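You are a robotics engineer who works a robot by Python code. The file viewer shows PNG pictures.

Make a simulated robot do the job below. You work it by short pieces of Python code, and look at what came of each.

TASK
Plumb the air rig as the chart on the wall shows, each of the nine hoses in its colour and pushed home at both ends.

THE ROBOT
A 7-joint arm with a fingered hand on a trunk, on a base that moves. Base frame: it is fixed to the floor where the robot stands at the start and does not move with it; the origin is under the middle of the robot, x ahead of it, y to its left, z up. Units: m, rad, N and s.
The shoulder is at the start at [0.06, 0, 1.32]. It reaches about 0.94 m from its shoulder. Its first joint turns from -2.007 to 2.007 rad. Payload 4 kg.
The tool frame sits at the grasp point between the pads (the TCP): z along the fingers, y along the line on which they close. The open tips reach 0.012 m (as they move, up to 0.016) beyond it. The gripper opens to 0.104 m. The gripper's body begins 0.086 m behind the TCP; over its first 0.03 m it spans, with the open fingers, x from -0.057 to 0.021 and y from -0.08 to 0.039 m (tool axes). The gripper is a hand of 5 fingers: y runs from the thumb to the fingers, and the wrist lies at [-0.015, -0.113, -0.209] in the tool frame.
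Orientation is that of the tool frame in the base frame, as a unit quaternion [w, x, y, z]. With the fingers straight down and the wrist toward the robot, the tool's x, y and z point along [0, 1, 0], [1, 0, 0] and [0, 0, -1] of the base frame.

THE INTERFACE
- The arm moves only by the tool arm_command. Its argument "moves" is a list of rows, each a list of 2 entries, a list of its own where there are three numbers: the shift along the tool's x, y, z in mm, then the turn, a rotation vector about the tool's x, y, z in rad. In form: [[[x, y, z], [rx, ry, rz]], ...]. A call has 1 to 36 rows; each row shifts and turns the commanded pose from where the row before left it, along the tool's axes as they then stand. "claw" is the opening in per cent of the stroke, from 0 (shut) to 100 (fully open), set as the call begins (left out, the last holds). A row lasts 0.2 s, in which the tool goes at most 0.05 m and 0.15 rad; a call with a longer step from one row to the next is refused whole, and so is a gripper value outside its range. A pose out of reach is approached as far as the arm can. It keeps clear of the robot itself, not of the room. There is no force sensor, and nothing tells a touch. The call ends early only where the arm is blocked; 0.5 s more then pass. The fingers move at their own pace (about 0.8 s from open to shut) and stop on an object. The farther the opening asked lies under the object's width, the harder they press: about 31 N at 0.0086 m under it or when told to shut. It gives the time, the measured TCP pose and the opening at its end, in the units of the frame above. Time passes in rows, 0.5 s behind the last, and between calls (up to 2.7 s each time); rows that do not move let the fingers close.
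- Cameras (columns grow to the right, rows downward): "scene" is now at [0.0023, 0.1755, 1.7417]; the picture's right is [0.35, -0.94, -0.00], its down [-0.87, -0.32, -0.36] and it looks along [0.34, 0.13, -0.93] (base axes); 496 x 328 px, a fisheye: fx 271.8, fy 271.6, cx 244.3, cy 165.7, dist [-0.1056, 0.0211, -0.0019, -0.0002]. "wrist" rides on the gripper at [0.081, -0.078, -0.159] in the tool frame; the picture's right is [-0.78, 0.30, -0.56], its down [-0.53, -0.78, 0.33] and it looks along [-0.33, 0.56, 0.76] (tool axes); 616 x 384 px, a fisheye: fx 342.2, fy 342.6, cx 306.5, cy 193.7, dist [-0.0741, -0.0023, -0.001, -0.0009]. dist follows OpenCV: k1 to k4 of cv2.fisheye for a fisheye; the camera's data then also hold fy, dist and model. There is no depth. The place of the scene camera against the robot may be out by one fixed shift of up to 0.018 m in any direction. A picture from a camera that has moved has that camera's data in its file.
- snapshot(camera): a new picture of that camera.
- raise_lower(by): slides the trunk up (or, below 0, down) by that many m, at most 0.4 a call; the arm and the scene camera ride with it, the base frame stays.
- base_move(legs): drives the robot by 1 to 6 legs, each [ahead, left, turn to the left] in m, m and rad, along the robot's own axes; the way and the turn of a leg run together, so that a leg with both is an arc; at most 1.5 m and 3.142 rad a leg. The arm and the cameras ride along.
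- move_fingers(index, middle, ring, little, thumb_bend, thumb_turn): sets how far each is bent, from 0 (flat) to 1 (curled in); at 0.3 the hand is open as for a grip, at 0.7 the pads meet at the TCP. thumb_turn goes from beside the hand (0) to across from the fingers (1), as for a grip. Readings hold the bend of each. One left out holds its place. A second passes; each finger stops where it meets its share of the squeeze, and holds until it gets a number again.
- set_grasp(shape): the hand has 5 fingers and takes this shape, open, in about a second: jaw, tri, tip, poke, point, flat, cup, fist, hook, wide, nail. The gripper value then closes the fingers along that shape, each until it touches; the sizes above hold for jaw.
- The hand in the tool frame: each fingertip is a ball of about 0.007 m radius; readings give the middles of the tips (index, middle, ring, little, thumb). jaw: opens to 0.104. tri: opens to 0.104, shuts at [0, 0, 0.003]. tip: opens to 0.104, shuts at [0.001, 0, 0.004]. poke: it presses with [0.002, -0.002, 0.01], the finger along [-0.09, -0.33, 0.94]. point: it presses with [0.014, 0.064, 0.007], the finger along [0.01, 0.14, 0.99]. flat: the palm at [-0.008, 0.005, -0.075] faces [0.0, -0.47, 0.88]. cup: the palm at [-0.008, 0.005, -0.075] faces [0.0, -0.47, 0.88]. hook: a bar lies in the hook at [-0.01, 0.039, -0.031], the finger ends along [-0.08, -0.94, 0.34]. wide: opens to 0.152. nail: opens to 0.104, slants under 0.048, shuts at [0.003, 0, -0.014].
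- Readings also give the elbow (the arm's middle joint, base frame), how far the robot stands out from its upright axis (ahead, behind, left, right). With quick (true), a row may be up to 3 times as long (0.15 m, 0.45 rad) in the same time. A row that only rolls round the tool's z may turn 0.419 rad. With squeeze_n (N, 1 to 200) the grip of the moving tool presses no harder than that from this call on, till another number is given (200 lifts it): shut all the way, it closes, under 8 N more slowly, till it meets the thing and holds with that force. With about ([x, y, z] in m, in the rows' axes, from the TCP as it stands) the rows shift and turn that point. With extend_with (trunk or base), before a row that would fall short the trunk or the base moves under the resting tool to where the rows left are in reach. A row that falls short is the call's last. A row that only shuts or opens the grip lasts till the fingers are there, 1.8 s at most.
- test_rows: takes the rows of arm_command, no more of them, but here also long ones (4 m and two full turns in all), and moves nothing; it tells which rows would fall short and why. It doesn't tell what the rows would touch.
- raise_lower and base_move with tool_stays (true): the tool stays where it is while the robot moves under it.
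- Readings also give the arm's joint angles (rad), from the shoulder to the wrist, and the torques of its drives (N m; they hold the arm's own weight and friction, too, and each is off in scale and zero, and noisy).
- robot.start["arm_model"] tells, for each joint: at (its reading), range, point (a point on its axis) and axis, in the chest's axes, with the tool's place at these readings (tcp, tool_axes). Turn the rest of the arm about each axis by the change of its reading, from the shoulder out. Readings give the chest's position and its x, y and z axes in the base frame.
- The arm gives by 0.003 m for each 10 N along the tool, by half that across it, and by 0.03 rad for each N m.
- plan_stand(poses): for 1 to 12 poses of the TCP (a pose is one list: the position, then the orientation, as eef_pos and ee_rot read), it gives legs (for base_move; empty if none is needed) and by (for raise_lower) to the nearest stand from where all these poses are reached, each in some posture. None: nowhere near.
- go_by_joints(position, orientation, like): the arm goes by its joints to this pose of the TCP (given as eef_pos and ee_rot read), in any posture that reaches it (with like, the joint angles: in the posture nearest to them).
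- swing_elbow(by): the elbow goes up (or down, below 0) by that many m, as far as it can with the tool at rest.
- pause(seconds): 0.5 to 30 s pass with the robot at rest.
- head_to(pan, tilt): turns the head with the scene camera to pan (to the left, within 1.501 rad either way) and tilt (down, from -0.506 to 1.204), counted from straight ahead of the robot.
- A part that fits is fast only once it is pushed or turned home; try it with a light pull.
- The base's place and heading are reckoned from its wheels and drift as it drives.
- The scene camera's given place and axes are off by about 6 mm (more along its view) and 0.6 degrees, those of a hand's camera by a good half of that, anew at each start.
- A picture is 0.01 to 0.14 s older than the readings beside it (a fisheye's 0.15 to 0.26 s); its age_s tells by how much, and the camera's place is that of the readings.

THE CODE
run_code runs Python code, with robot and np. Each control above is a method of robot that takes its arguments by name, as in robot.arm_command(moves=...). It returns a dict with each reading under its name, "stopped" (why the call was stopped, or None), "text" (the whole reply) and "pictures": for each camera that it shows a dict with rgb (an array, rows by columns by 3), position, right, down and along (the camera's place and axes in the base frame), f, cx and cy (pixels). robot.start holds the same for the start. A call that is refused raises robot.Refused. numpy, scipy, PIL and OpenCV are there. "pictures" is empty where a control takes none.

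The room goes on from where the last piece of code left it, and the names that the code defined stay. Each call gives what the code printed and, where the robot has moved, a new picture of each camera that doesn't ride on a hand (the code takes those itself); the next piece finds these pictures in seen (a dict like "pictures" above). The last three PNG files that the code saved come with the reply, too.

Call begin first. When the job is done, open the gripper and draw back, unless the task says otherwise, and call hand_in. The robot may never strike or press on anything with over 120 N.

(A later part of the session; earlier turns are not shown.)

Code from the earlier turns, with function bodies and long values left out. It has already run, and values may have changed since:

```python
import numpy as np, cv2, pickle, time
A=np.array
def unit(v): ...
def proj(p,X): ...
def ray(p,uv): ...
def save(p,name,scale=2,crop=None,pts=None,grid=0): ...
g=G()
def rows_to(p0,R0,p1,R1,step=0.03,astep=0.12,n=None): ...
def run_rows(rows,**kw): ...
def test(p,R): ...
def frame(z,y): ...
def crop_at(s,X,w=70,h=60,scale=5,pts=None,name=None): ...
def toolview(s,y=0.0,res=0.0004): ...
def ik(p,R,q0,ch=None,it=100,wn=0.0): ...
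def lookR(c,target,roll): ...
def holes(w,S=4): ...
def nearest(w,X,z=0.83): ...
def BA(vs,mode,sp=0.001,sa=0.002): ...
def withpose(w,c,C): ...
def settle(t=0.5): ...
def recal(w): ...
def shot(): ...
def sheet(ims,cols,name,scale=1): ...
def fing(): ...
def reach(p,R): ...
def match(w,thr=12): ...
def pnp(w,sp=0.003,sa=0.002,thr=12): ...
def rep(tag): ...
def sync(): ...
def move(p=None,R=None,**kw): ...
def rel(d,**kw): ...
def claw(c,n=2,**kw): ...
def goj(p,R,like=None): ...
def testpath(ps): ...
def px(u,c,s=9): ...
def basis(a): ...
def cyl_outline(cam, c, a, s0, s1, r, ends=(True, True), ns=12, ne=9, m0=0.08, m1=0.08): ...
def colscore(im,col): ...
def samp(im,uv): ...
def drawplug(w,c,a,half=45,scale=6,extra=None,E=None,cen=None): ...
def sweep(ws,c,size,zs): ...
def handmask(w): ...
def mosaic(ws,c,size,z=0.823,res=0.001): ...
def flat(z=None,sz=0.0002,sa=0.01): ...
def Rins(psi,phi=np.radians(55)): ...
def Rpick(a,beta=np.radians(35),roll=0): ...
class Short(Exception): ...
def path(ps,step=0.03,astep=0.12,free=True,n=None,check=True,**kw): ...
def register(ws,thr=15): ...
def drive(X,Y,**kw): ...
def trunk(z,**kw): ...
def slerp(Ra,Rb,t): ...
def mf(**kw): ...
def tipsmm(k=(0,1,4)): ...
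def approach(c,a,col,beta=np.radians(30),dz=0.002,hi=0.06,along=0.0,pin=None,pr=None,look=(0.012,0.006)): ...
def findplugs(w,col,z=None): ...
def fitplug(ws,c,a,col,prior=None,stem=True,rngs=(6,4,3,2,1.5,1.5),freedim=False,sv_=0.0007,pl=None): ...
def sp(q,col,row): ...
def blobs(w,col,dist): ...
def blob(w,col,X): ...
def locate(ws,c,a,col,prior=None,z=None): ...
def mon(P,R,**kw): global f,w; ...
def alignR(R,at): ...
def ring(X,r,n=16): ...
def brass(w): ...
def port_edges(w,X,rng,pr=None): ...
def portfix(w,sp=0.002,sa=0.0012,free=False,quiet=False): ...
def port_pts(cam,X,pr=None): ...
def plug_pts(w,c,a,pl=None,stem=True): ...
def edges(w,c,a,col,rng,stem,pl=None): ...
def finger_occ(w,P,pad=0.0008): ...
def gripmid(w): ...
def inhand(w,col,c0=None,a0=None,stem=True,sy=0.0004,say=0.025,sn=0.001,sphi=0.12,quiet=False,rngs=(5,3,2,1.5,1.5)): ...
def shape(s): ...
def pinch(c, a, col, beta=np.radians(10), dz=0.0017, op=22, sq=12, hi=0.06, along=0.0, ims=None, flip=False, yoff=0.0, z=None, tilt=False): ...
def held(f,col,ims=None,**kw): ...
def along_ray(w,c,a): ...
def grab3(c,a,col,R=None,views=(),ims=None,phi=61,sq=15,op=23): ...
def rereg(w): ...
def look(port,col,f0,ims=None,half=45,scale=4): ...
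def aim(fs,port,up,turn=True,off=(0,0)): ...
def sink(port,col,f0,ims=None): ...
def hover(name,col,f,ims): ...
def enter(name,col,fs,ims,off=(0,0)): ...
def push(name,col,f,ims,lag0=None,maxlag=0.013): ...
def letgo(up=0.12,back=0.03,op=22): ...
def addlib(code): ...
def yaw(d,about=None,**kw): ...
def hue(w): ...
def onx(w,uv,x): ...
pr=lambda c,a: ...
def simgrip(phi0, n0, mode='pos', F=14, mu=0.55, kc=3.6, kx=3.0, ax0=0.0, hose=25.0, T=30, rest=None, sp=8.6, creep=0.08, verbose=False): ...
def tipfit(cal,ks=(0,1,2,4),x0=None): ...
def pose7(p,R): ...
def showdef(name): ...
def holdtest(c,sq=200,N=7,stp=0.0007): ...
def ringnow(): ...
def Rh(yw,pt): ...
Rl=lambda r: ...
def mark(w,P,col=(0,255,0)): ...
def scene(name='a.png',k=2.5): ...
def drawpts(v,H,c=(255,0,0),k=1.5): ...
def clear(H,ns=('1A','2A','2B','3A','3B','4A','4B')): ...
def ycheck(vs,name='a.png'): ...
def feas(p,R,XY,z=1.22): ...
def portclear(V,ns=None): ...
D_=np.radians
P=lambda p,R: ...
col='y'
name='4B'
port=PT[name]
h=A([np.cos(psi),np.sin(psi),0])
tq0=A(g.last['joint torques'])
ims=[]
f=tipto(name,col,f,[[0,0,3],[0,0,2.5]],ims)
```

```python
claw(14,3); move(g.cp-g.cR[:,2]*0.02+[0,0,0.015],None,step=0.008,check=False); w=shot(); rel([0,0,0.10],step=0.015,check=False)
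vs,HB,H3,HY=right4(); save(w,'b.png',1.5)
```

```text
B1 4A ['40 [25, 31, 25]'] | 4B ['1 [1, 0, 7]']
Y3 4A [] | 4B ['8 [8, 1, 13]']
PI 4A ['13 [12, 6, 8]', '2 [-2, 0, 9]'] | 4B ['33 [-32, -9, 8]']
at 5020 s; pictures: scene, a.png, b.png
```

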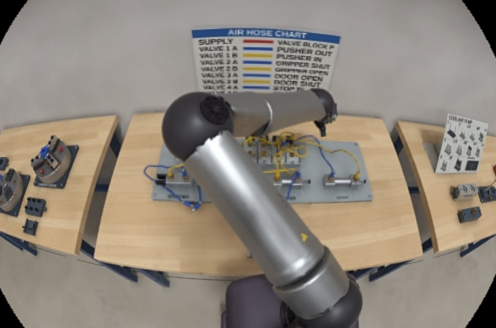

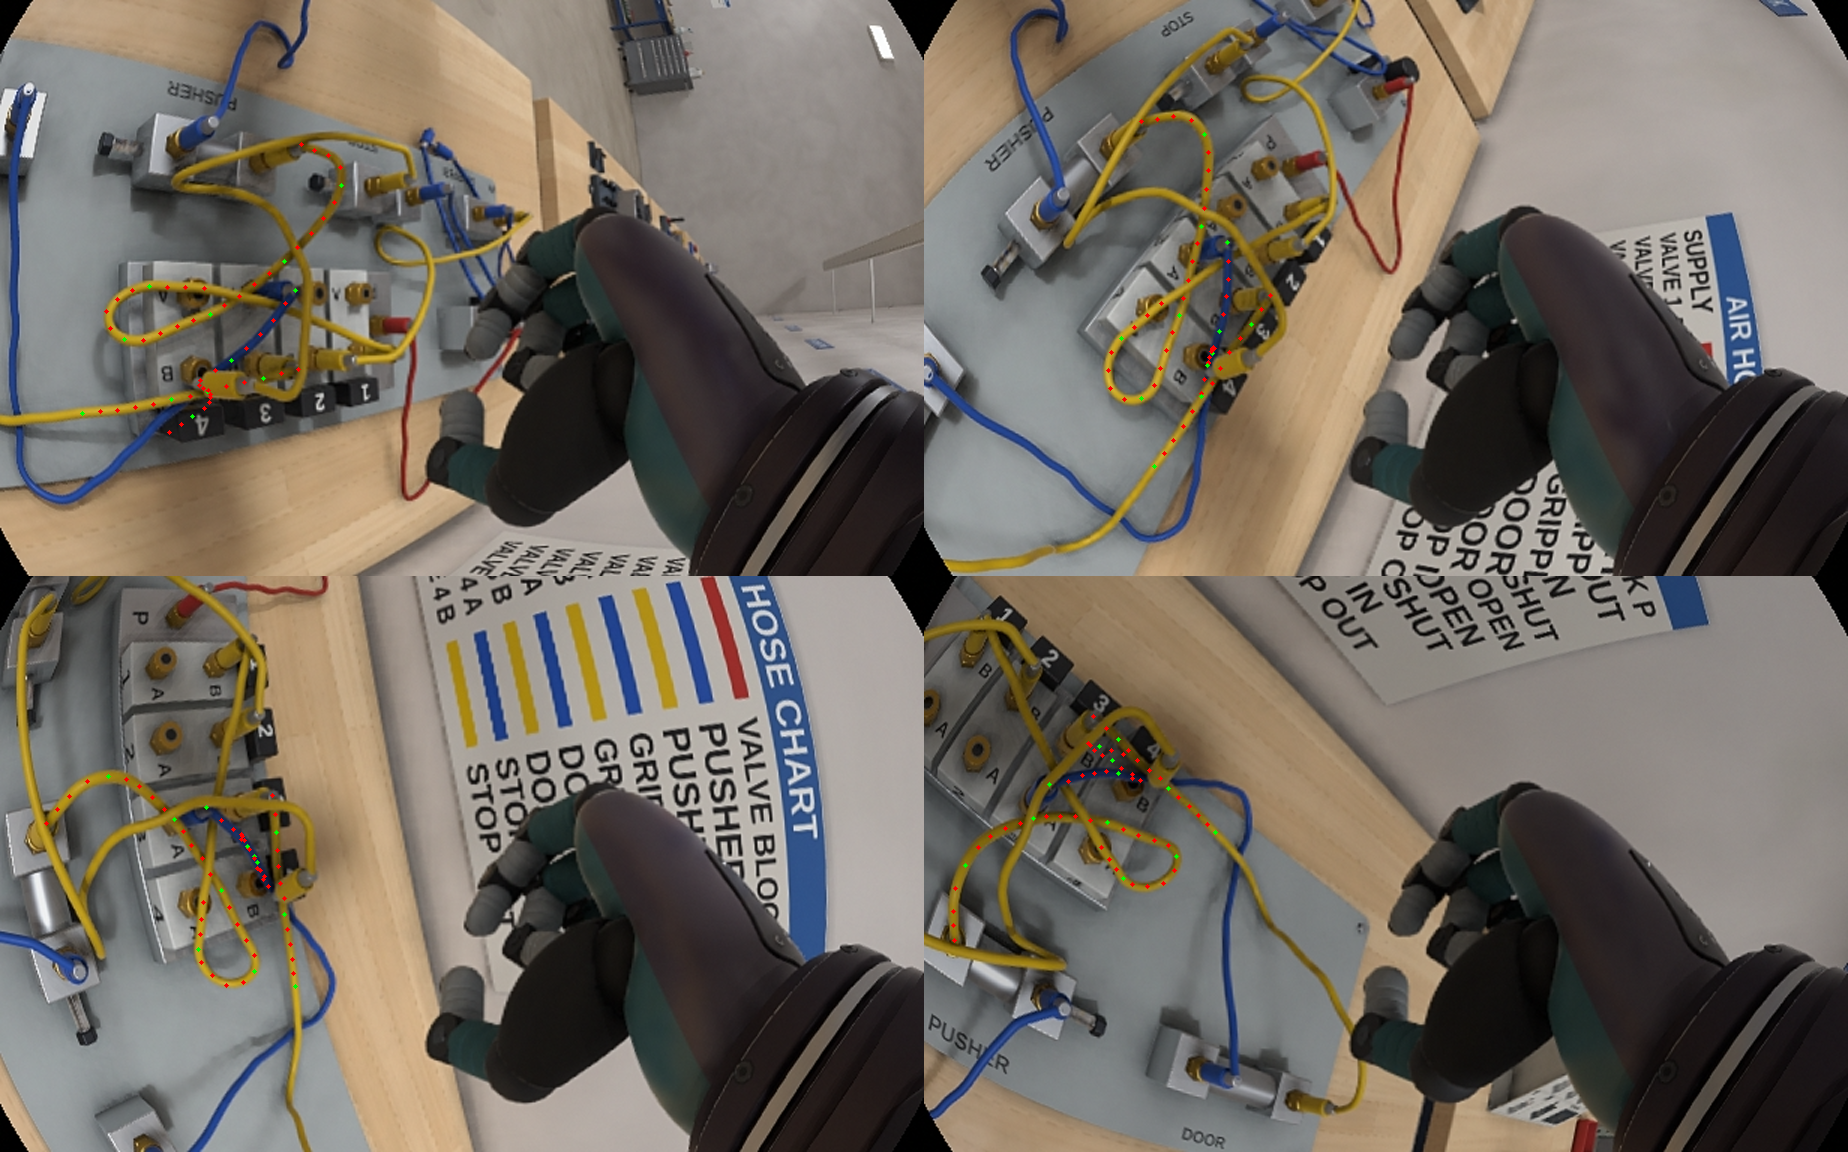

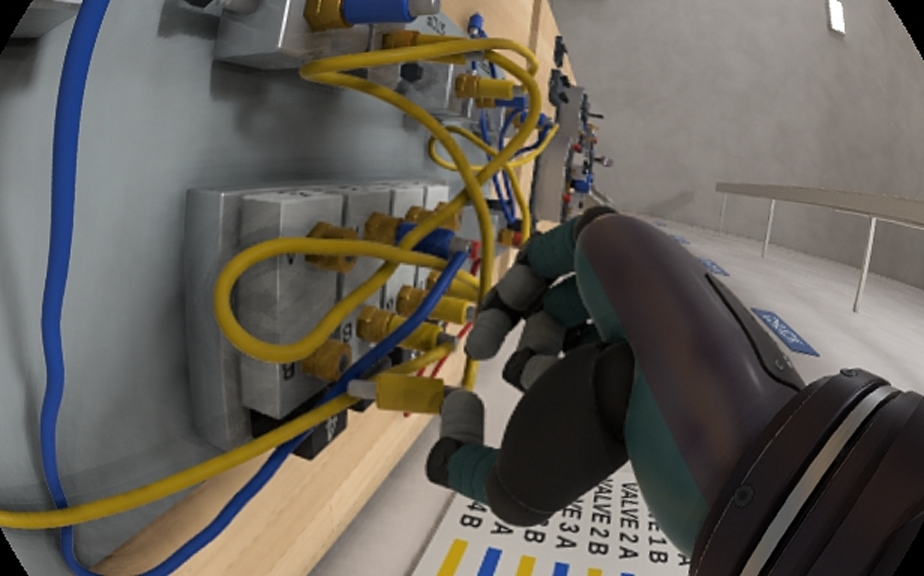

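```python
H1=trace2(vs,A([0.718,-0.0265,0.916]),[0,-0.8,0.5],'y',n=37,s0=0.5); print(H1.round(3).tolist())
def zoom(v,c,r=45,k=5,pts=()):
    u=proj(v,A([c]))[0]; x0,y0=int(u[0])-r,int(u[1])-r; im=cv2.copyMakeBorder(v['rgb'],200,200,200,200,0)[y0+200:y0+200+2*r,x0+200:x0+200+2*r]
    im=(255*(im/255.)**0.6).astype(np.uint8); im=cv2.resize(im,None,fx=k,fy=k,interpolation=cv2.INTER_CUBIC)
    if len(pts):
        for q in proj(v,A(pts)): cv2.circle(im,(int((q[0]-x0+.5)*k),int((q[1]-y0+.5)*k)),2,(255,0,0),-1)
    return im
box=[[X,-0.2175+dy,z] for X in (0.882,0.906) for dy in (-0.015,0.015) for z in (0.889,)]
sheet([zoom(v,[0.88,-0.2175,0.89],pts=box) for v in vs],4,'a.png'); sheet([drawpts(v,H1) for v in vs],2,'b.png')
```

```text
[[0.718, -0.026, 0.916], [0.713, -0.037, 0.92], [0.707, -0.046, 0.925], [0.703, -0.057, 0.928], [0.703, -0.069, 0.929], [0.704, -0.08, 0.926], [0.704, -0.092, 0.926], [0.706, -0.104, 0.926], [0.707, -0.116, 0.925], [0.709, -0.128, 0.925], [0.711, -0.14, 0.922], [0.714, -0.151, 0.919], [0.717, -0.162, 0.916], [0.721, -0.173, 0.914], [0.724, -0.184, 0.912], [0.729, -0.195, 0.911], [0.733, -0.206, 0.908], [0.737, -0.216, 0.904], [0.739, -0.222, 0.893], [0.741, -0.224, 0.881], [0.742, -0.223, 0.87], [0.743, -0.217, 0.859], [0.743, -0.207, 0.853], [0.741, -0.197, 0.847], [0.738, -0.186, 0.843], [0.736, -0.175, 0.838], [0.734, -0.165, 0.832], [0.732, -0.154, 0.826], [0.732, -0.143, 0.822], [0.728, -0.132, 0.825], [0.724, -0.121, 0.828], [0.721, -0.11, 0.833], [0.719, -0.1, 0.839], [0.715, -0.091, 0.846], [0.712, -0.082, 0.853], [0.709, -0.074, 0.862], [0.708, -0.067, 0.872], [0.707, -0.061, 0.882]]
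at 5020 s; pictures: a.png, b.png
```

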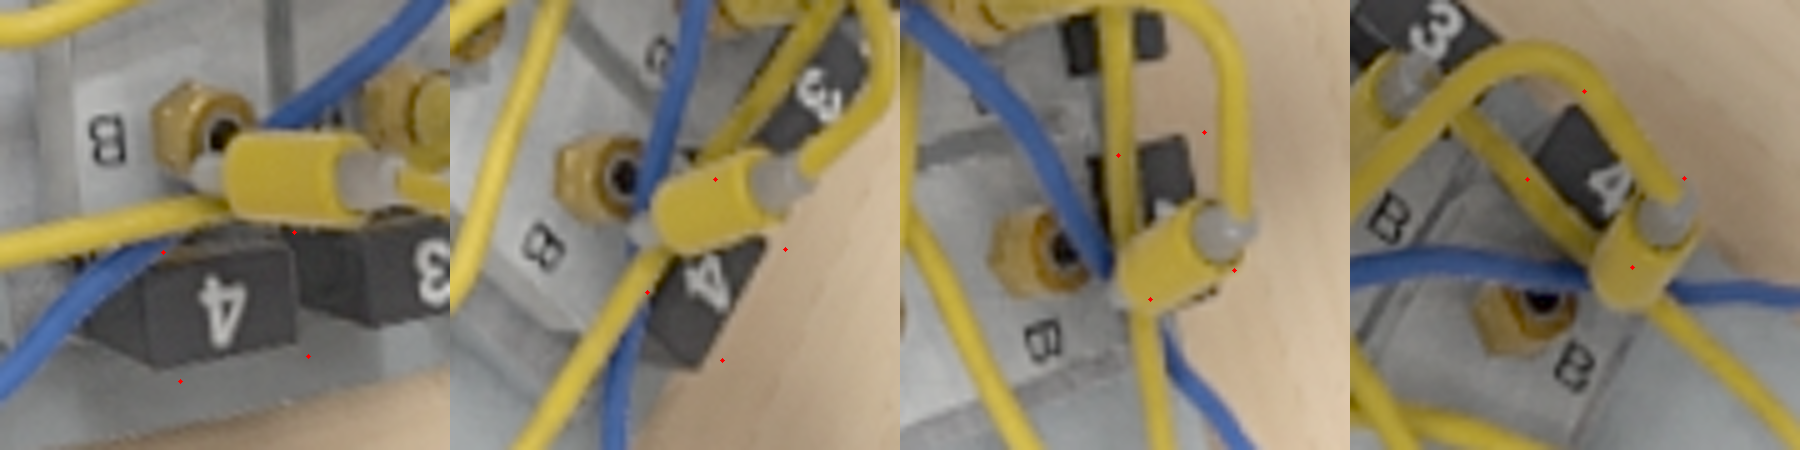

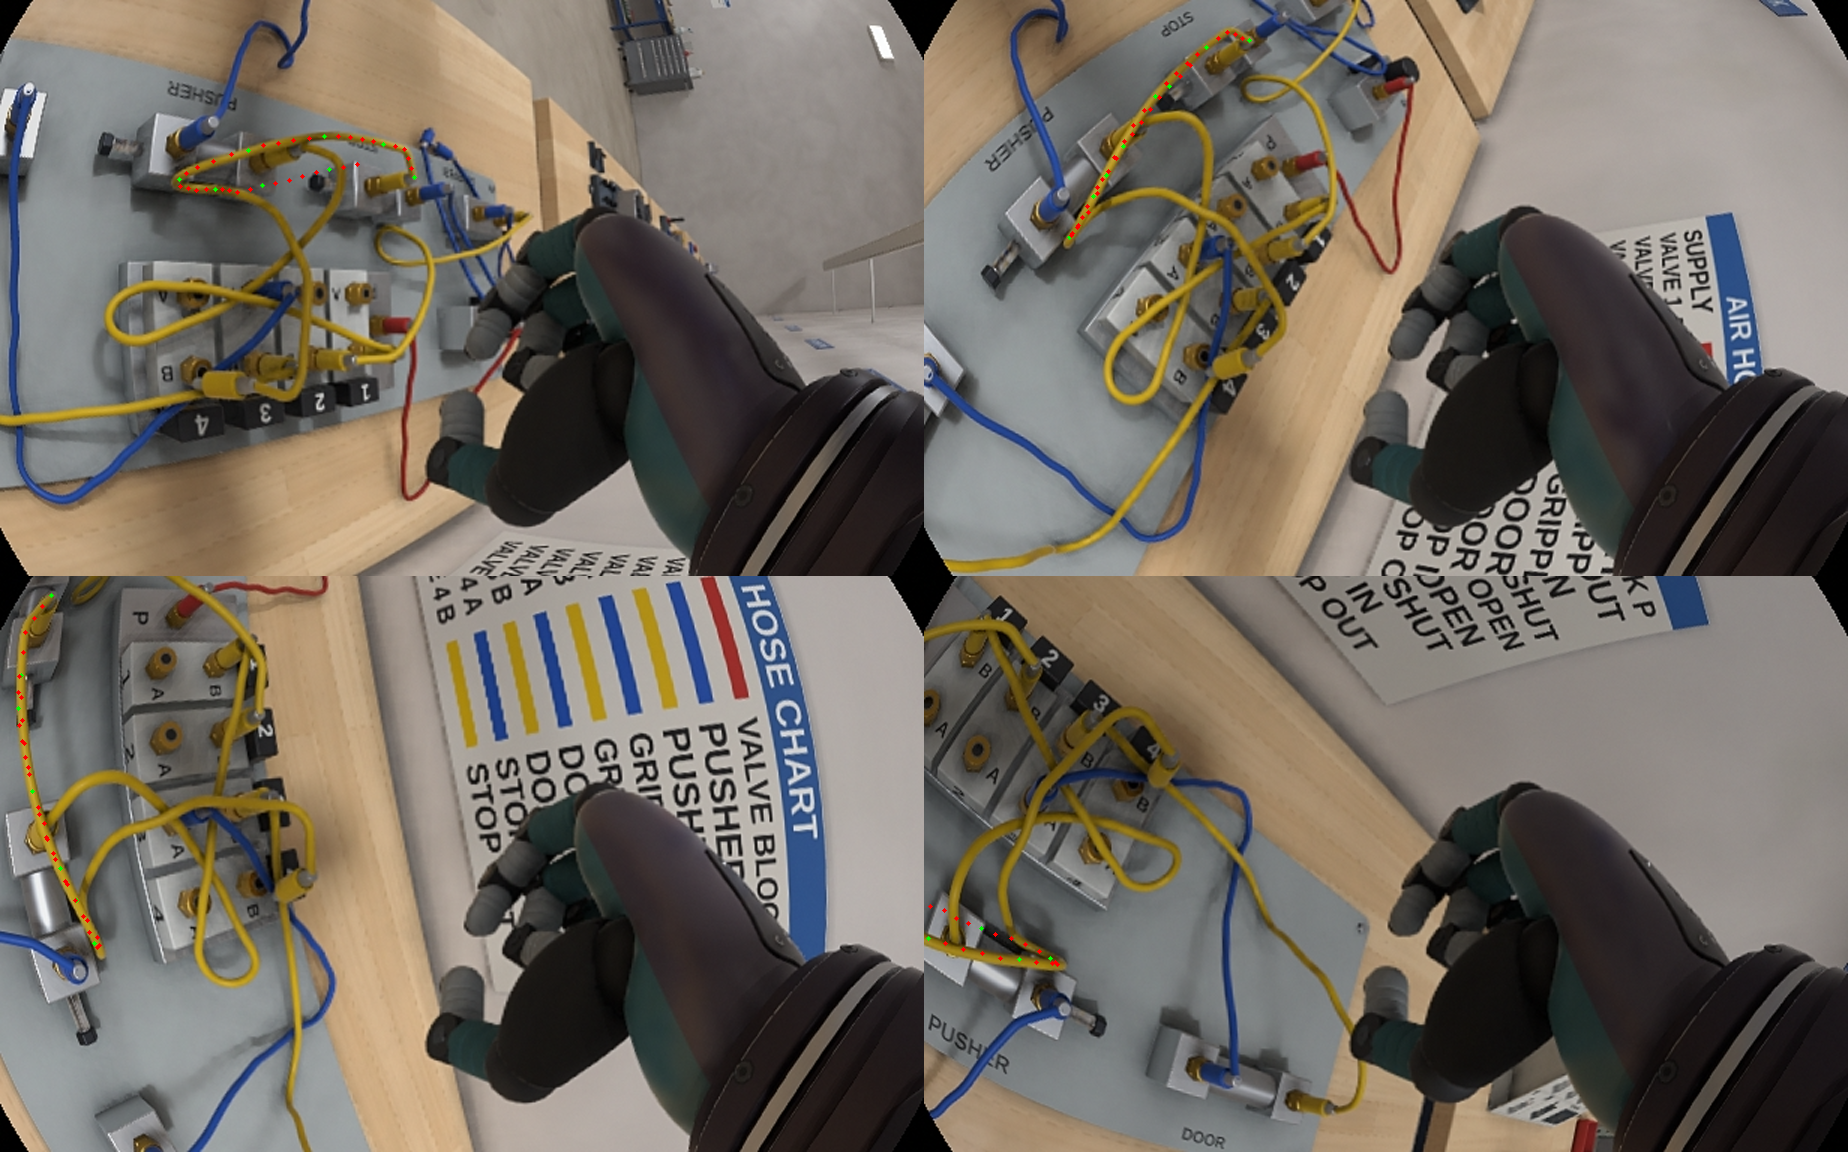

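```python
showdef('tri')
def unz(v,c,xy,r=45,k=5):
    u=proj(v,A([c]))[0]; return A([int(u[0])-r+xy[0]/k-.5,int(u[1])-r+xy[1]/k-.5])
def tri2(obs):
    M=np.zeros((3,3)); b=np.zeros(3)
    for v,u in obs:
        d=ray(v,A(u,float)); Q=np.eye(3)-np.outer(d,d); M+=Q; b+=Q@v['position']
    p=np.linalg.solve(M,b); return p,[round(float(np.linalg.norm(proj(v,A([p]))[0]-u)),1) for v,u in obs]
c=[0.88,-0.2175,0.89]; U=lambda i,xy:(vs[i],unz(vs[i],c,xy))
print('back right',tri2([U(0,(155,368)),U(1,(247,368))]))
print('back left',tri2([U(0,(298,345)),U(2,(285,137))]))
print('front left',tri2([U(0,(292,250)),U(2,(203,152)),U(3,(185,157))]))
Jt=tri2([U(0,(395,184)),U(1,(352,173)),U(2,(330,228)),U(3,(325,208))]); Tp=tri2([U(0,(190,172)),U(1,(185,235)),U(2,(215,297))]); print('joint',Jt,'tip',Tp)
H1=trace2(vs,Jt[0],[0.3,0.9,0.1],'y',n=16,s0=0.5); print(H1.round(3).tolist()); sheet([drawpts(v,H1) for v in vs],2,'b.png')
```

```text
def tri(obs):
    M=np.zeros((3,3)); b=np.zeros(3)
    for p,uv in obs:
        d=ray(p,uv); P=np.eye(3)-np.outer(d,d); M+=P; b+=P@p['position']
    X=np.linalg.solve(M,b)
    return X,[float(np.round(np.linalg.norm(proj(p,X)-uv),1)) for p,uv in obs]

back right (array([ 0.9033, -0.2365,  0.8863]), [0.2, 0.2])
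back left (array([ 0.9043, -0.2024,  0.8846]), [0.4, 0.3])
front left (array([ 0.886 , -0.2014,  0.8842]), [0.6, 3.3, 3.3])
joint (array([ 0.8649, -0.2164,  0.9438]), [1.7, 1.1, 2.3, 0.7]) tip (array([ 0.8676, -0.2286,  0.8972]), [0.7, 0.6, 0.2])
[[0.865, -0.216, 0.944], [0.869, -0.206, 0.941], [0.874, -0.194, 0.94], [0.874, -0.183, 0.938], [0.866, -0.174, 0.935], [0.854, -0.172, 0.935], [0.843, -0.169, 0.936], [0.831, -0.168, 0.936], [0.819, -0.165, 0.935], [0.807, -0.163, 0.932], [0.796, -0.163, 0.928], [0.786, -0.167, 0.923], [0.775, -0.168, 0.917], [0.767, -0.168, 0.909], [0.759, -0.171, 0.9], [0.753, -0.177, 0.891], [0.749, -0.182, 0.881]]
at 5020 s; pictures: b.png
```

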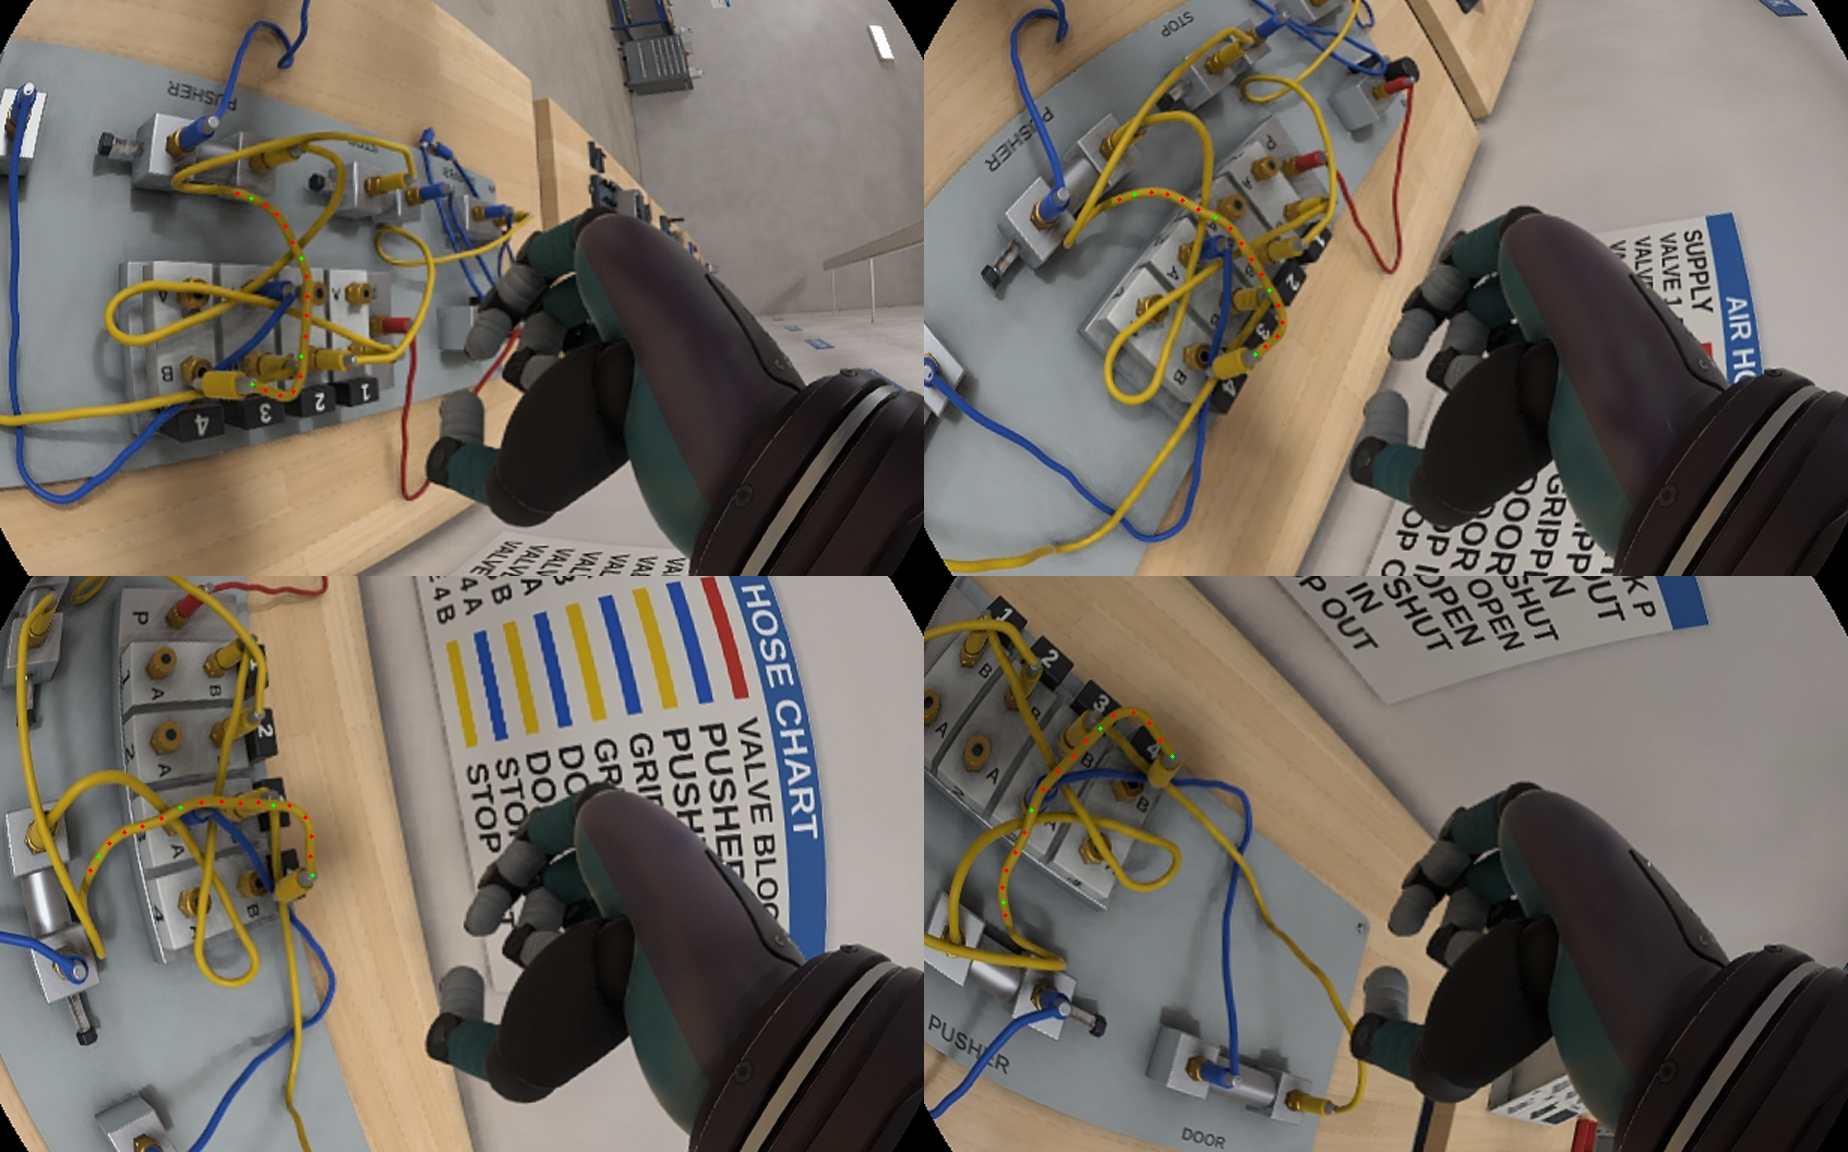

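```python
col='y'; d=unit(A([0.38,0.92,0])); hp=A([0.8715,-0.2005,0.9405]); R=Rpick(d,D_(0)); print(np.arctan2(-d[1],-d[0]),g.q.round(2))
ps=[(hp+[0,0,0.06],R),(hp,R),(hp+[0,0,0.1],R),([0.70,-0.28,1.06],Rins(-1.96,0)),([0.55,-0.32,0.90],Rins(-1.96,0)),([0.57,-0.28,0.835],Rins(-1.96,0))]
t=testpath([P(*p) for p in ps]); print(t)
if t[0]:
    npinch(hp+[0,0,-0.0005],d,R=R,touch=False,op=18,hi=0.05); print(pinched()); w=shot(); sheet([g.wpre['rgb'],w['rgb']],2,'a.png')
```

```text
-1.9624962662323207 [-0.74  1.04 -1.21  1.78 -1.7  -0.46  2.05]
(True, 'every row is in reach')
npinch gap 15.0 [[3.8, 5.7, -13.9], [-9.2, -4.1, -53.2], [3.8, -9.3, -14.7]]
True
at 5029 s; pictures: scene, a.png
```

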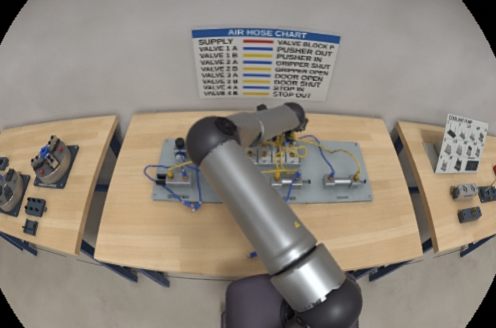

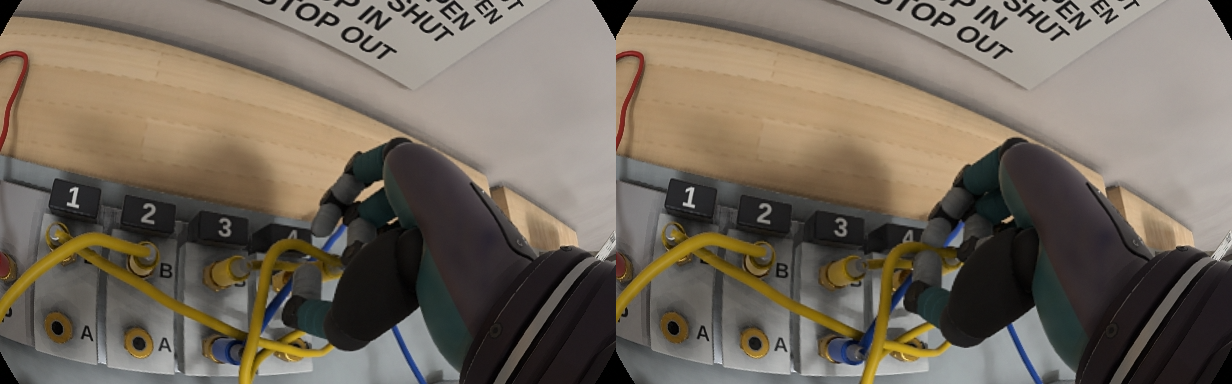

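```python
ok=softto([hp+[0,0,0.06],[0.82,-0.21,1.10],[0.70,-0.24,1.14],[0.60,-0.27,1.08]]); print(ok,pinched()); w=shot(); W=[w['rgb']]
if ok:
    ok=softto([[0.54,-0.315,0.95],[0.535,-0.32,0.888]]); W.append(shot()['rgb']); print(ok,pinched())
sheet(W,2,'b.png'); scene('a.png',2)
```

```text
held back [1.9 1.  3.7] at [ 0.686 -0.244  1.131]
False True
at 5050 s; pictures: scene, b.png, a.png
```

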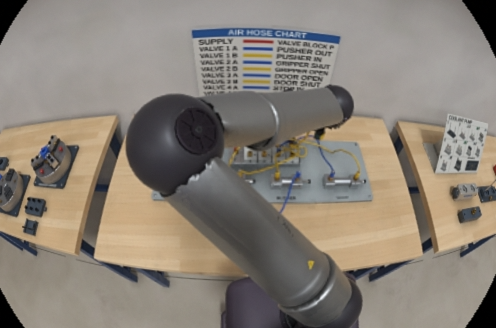

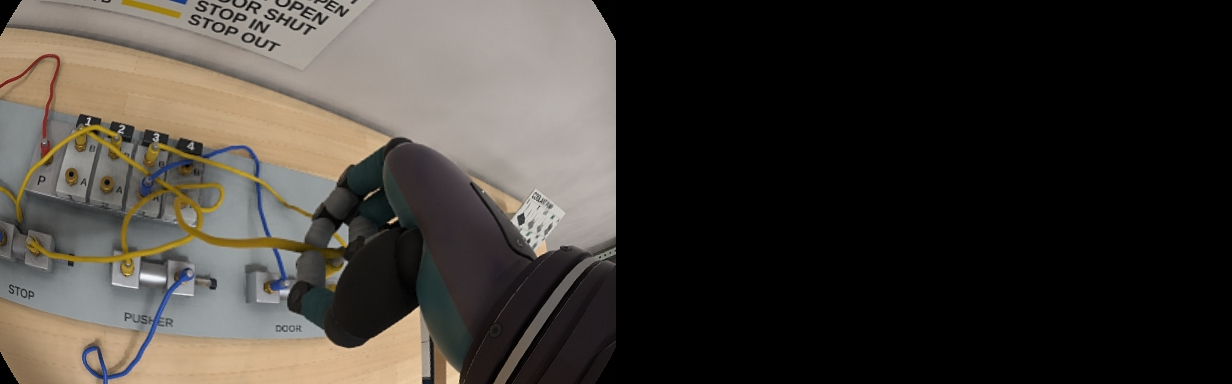

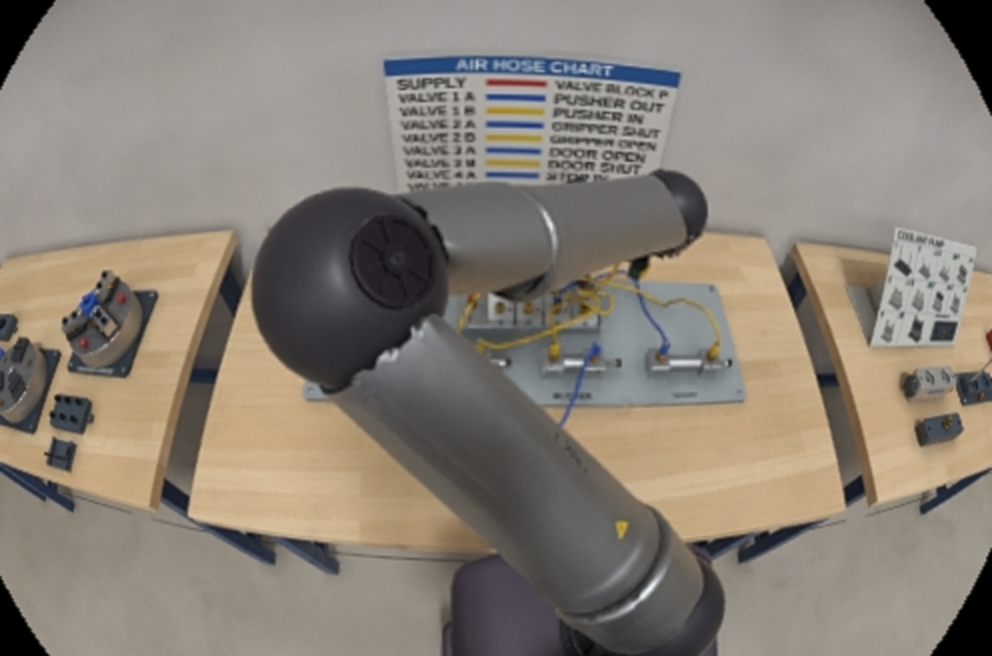

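```python
move(g.cp,None); ok=softto([[0.60,-0.26,1.08],[0.55,-0.28,0.97]],lim=0.0055); print(ok,pinched()); W=[shot()['rgb']]
if ok:
    ok=softto([[0.54,-0.295,0.888]],lim=0.005); W.append(shot()['rgb']); print(ok,pinched())
sheet(W,2,'b.png'); scene('a.png',2)
```

```text
True True
True True
at 5076 s; pictures: scene, b.png, a.png
```

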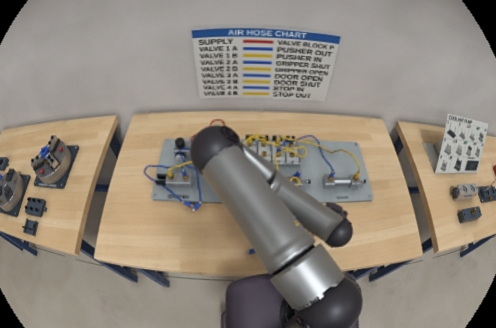

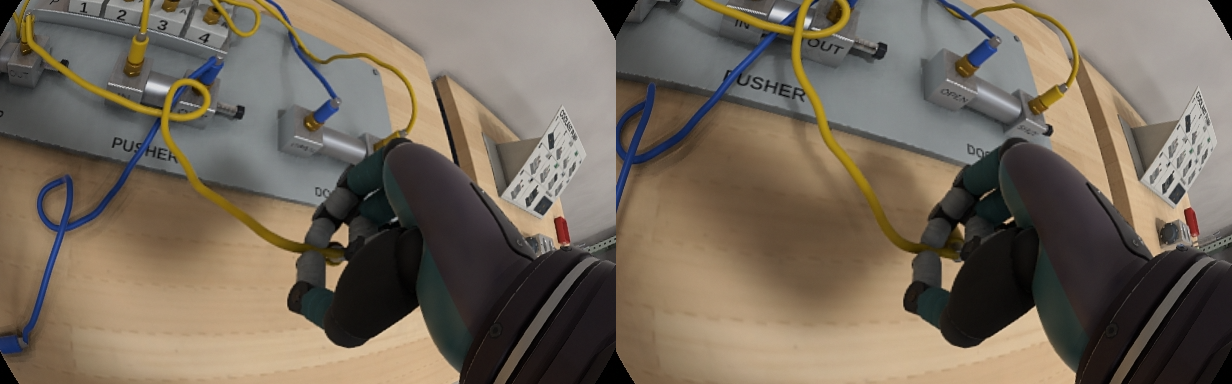

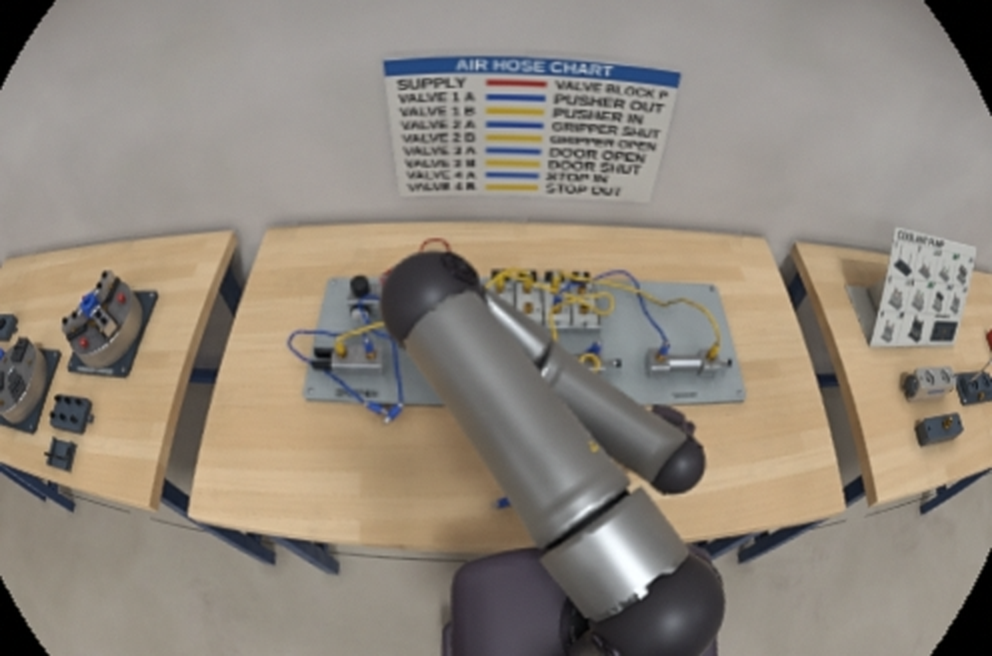

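```python
c0=A([0.54,-0.295,0]); ringto([c0+[0,0,0.868],c0+d*0.016+[0,0,0.860],c0+d*0.036+[0,0,0.845],c0+d*0.043+[0,0,0.834]],step=0.008,free=False); claw(18,3); rel([0,0,0.09],step=0.015,check=False)
fly(A([0.60,-0.22,1.08]),Rins(-0.9,0.0)); wa=look_top([0.60,-0.17],size=(0.44,0.34),psi=-0.6,h=0.33,res=0.0005); save(wa,'a.png',1.5)
```

```text
at 5087 s; pictures: scene, b.png, a.png
```

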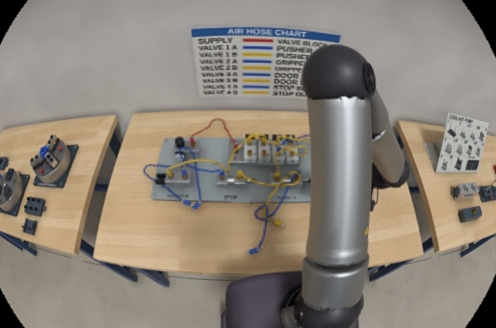

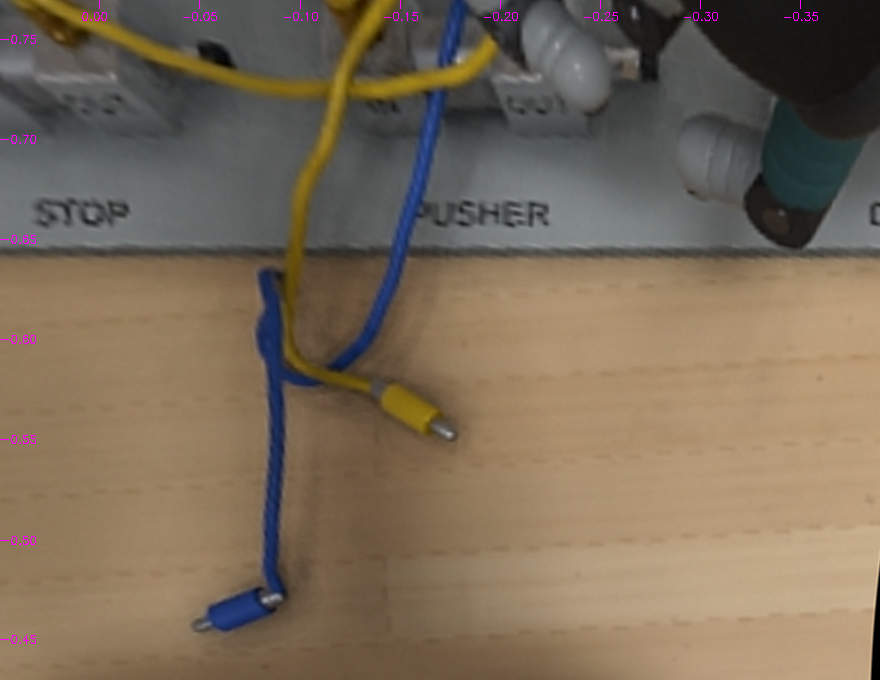

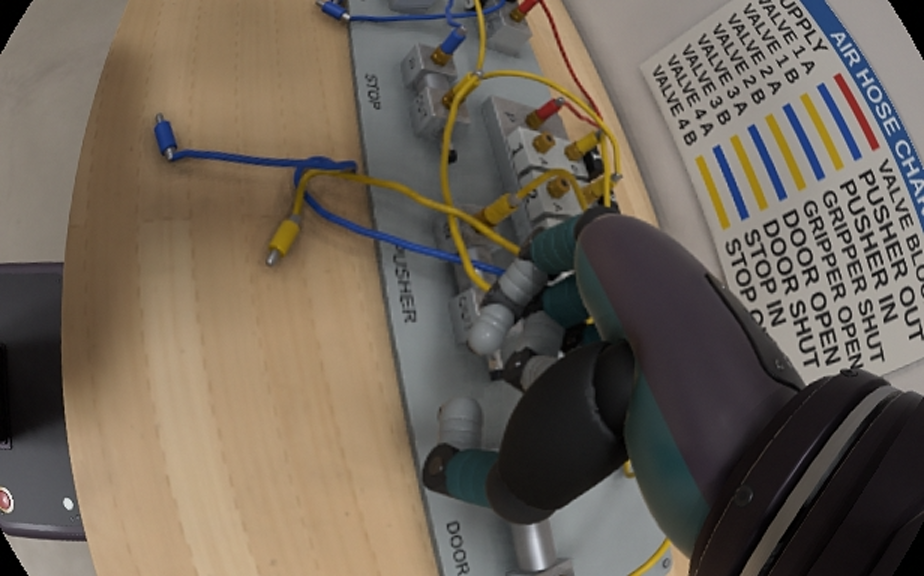

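```python
Ra=Rins(0.64,D_(32)); Rb=Rins(0.3,D_(28)); Rc=Rins(0.0,D_(26))
ps=[([0.853,-0.228,0.93],Ra),([0.853,-0.228,0.8995],Ra),([0.876,-0.217,0.899],Ra),([0.890,-0.212,0.8948],Ra),([0.912,-0.206,0.8945],Rb),([0.922,-0.205,0.894],Rc),([0.923,-0.205,0.878],Rc)]
fly(A([0.78,-0.22,1.09]),Rins(0.2,0.4)); fly(ps[0][0]+A([0,0,0.04])-Ra@PNAIL,Ra); shape('nail'); claw(1,3); mf(middle=1,ring=1,little=1)
t=testpath([P(*p) for p in ps]); print(t); W=[]
if t[0]:
    for i,p in enumerate(ps):
        ok=softto([p],step=0.006,lim=0.0045)
        if i in (1,3,5,6): w=portfix(shot(),quiet=True); W.append(w['rgb']); print(i,(w['tp']+w['tR']@PNAIL).round(4))
        if not ok: break
    sheet(W,2,'b.png')
```

```text
(True, 'every row is in reach')
1 [ 0.8522 -0.229   0.8976]
3 [ 0.8851 -0.2119  0.8949]
5 [ 0.9185 -0.2072  0.8923]
6 [ 0.9198 -0.2062  0.8781]
at 5110 s; pictures: scene, b.png
```

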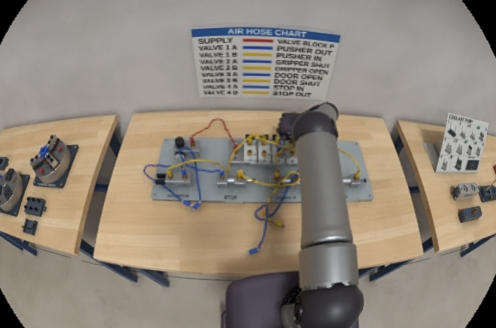

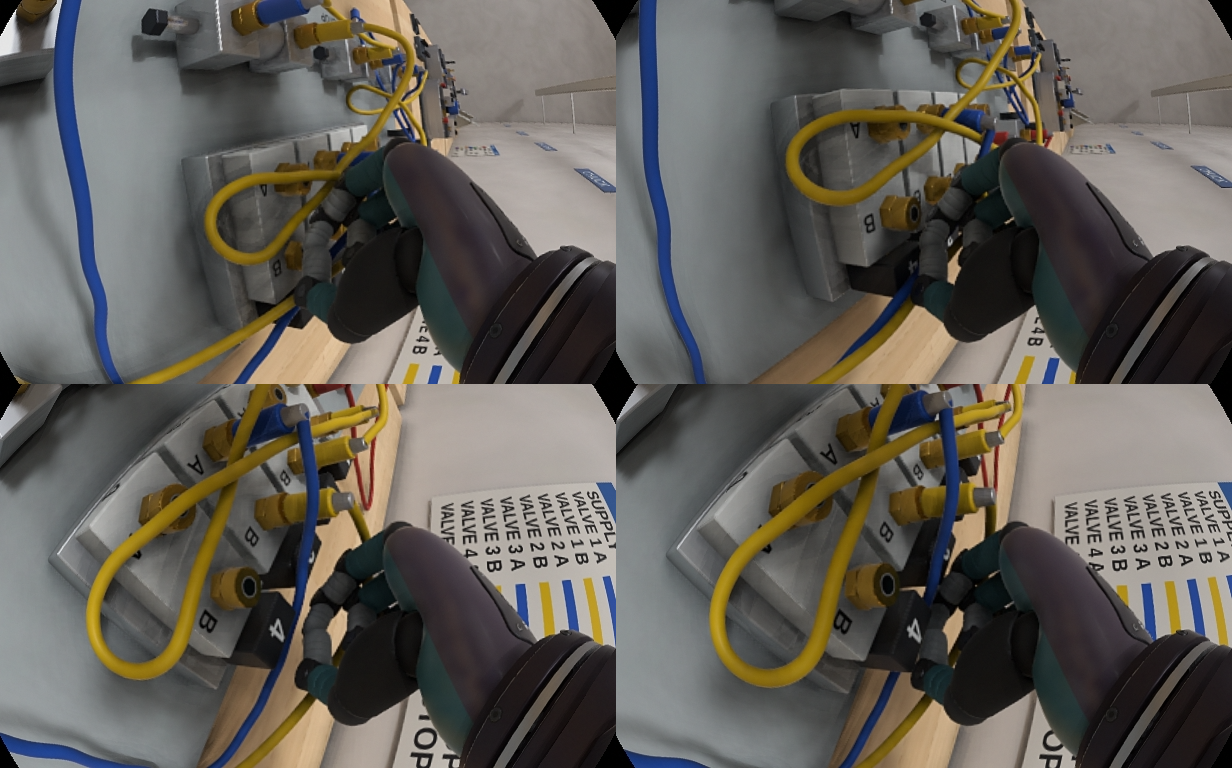

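```python
ringto([([0.925,-0.205,0.885],Rc),([0.925,-0.205,0.915],Rc),([0.915,-0.205,0.96],Rc)],step=0.005,free=False); w=shot(); rel([0,0,0.08],check=False)
vs,HB,H3,HY=right4(); save(w,'b.png',1.5)
```

```text
B1 4A [] | 4B ['39 [14, 37, 8]']
Y3 4A [] | 4B ['34 [34, 4, 8]']
PI 4A ['12 [11, 6, 10]', '2 [-2, 1, 8]'] | 4B ['33 [-31, -11, 7]', '50 [-50, 1, 9]']
at 5126 s; pictures: scene, a.png, b.png
```

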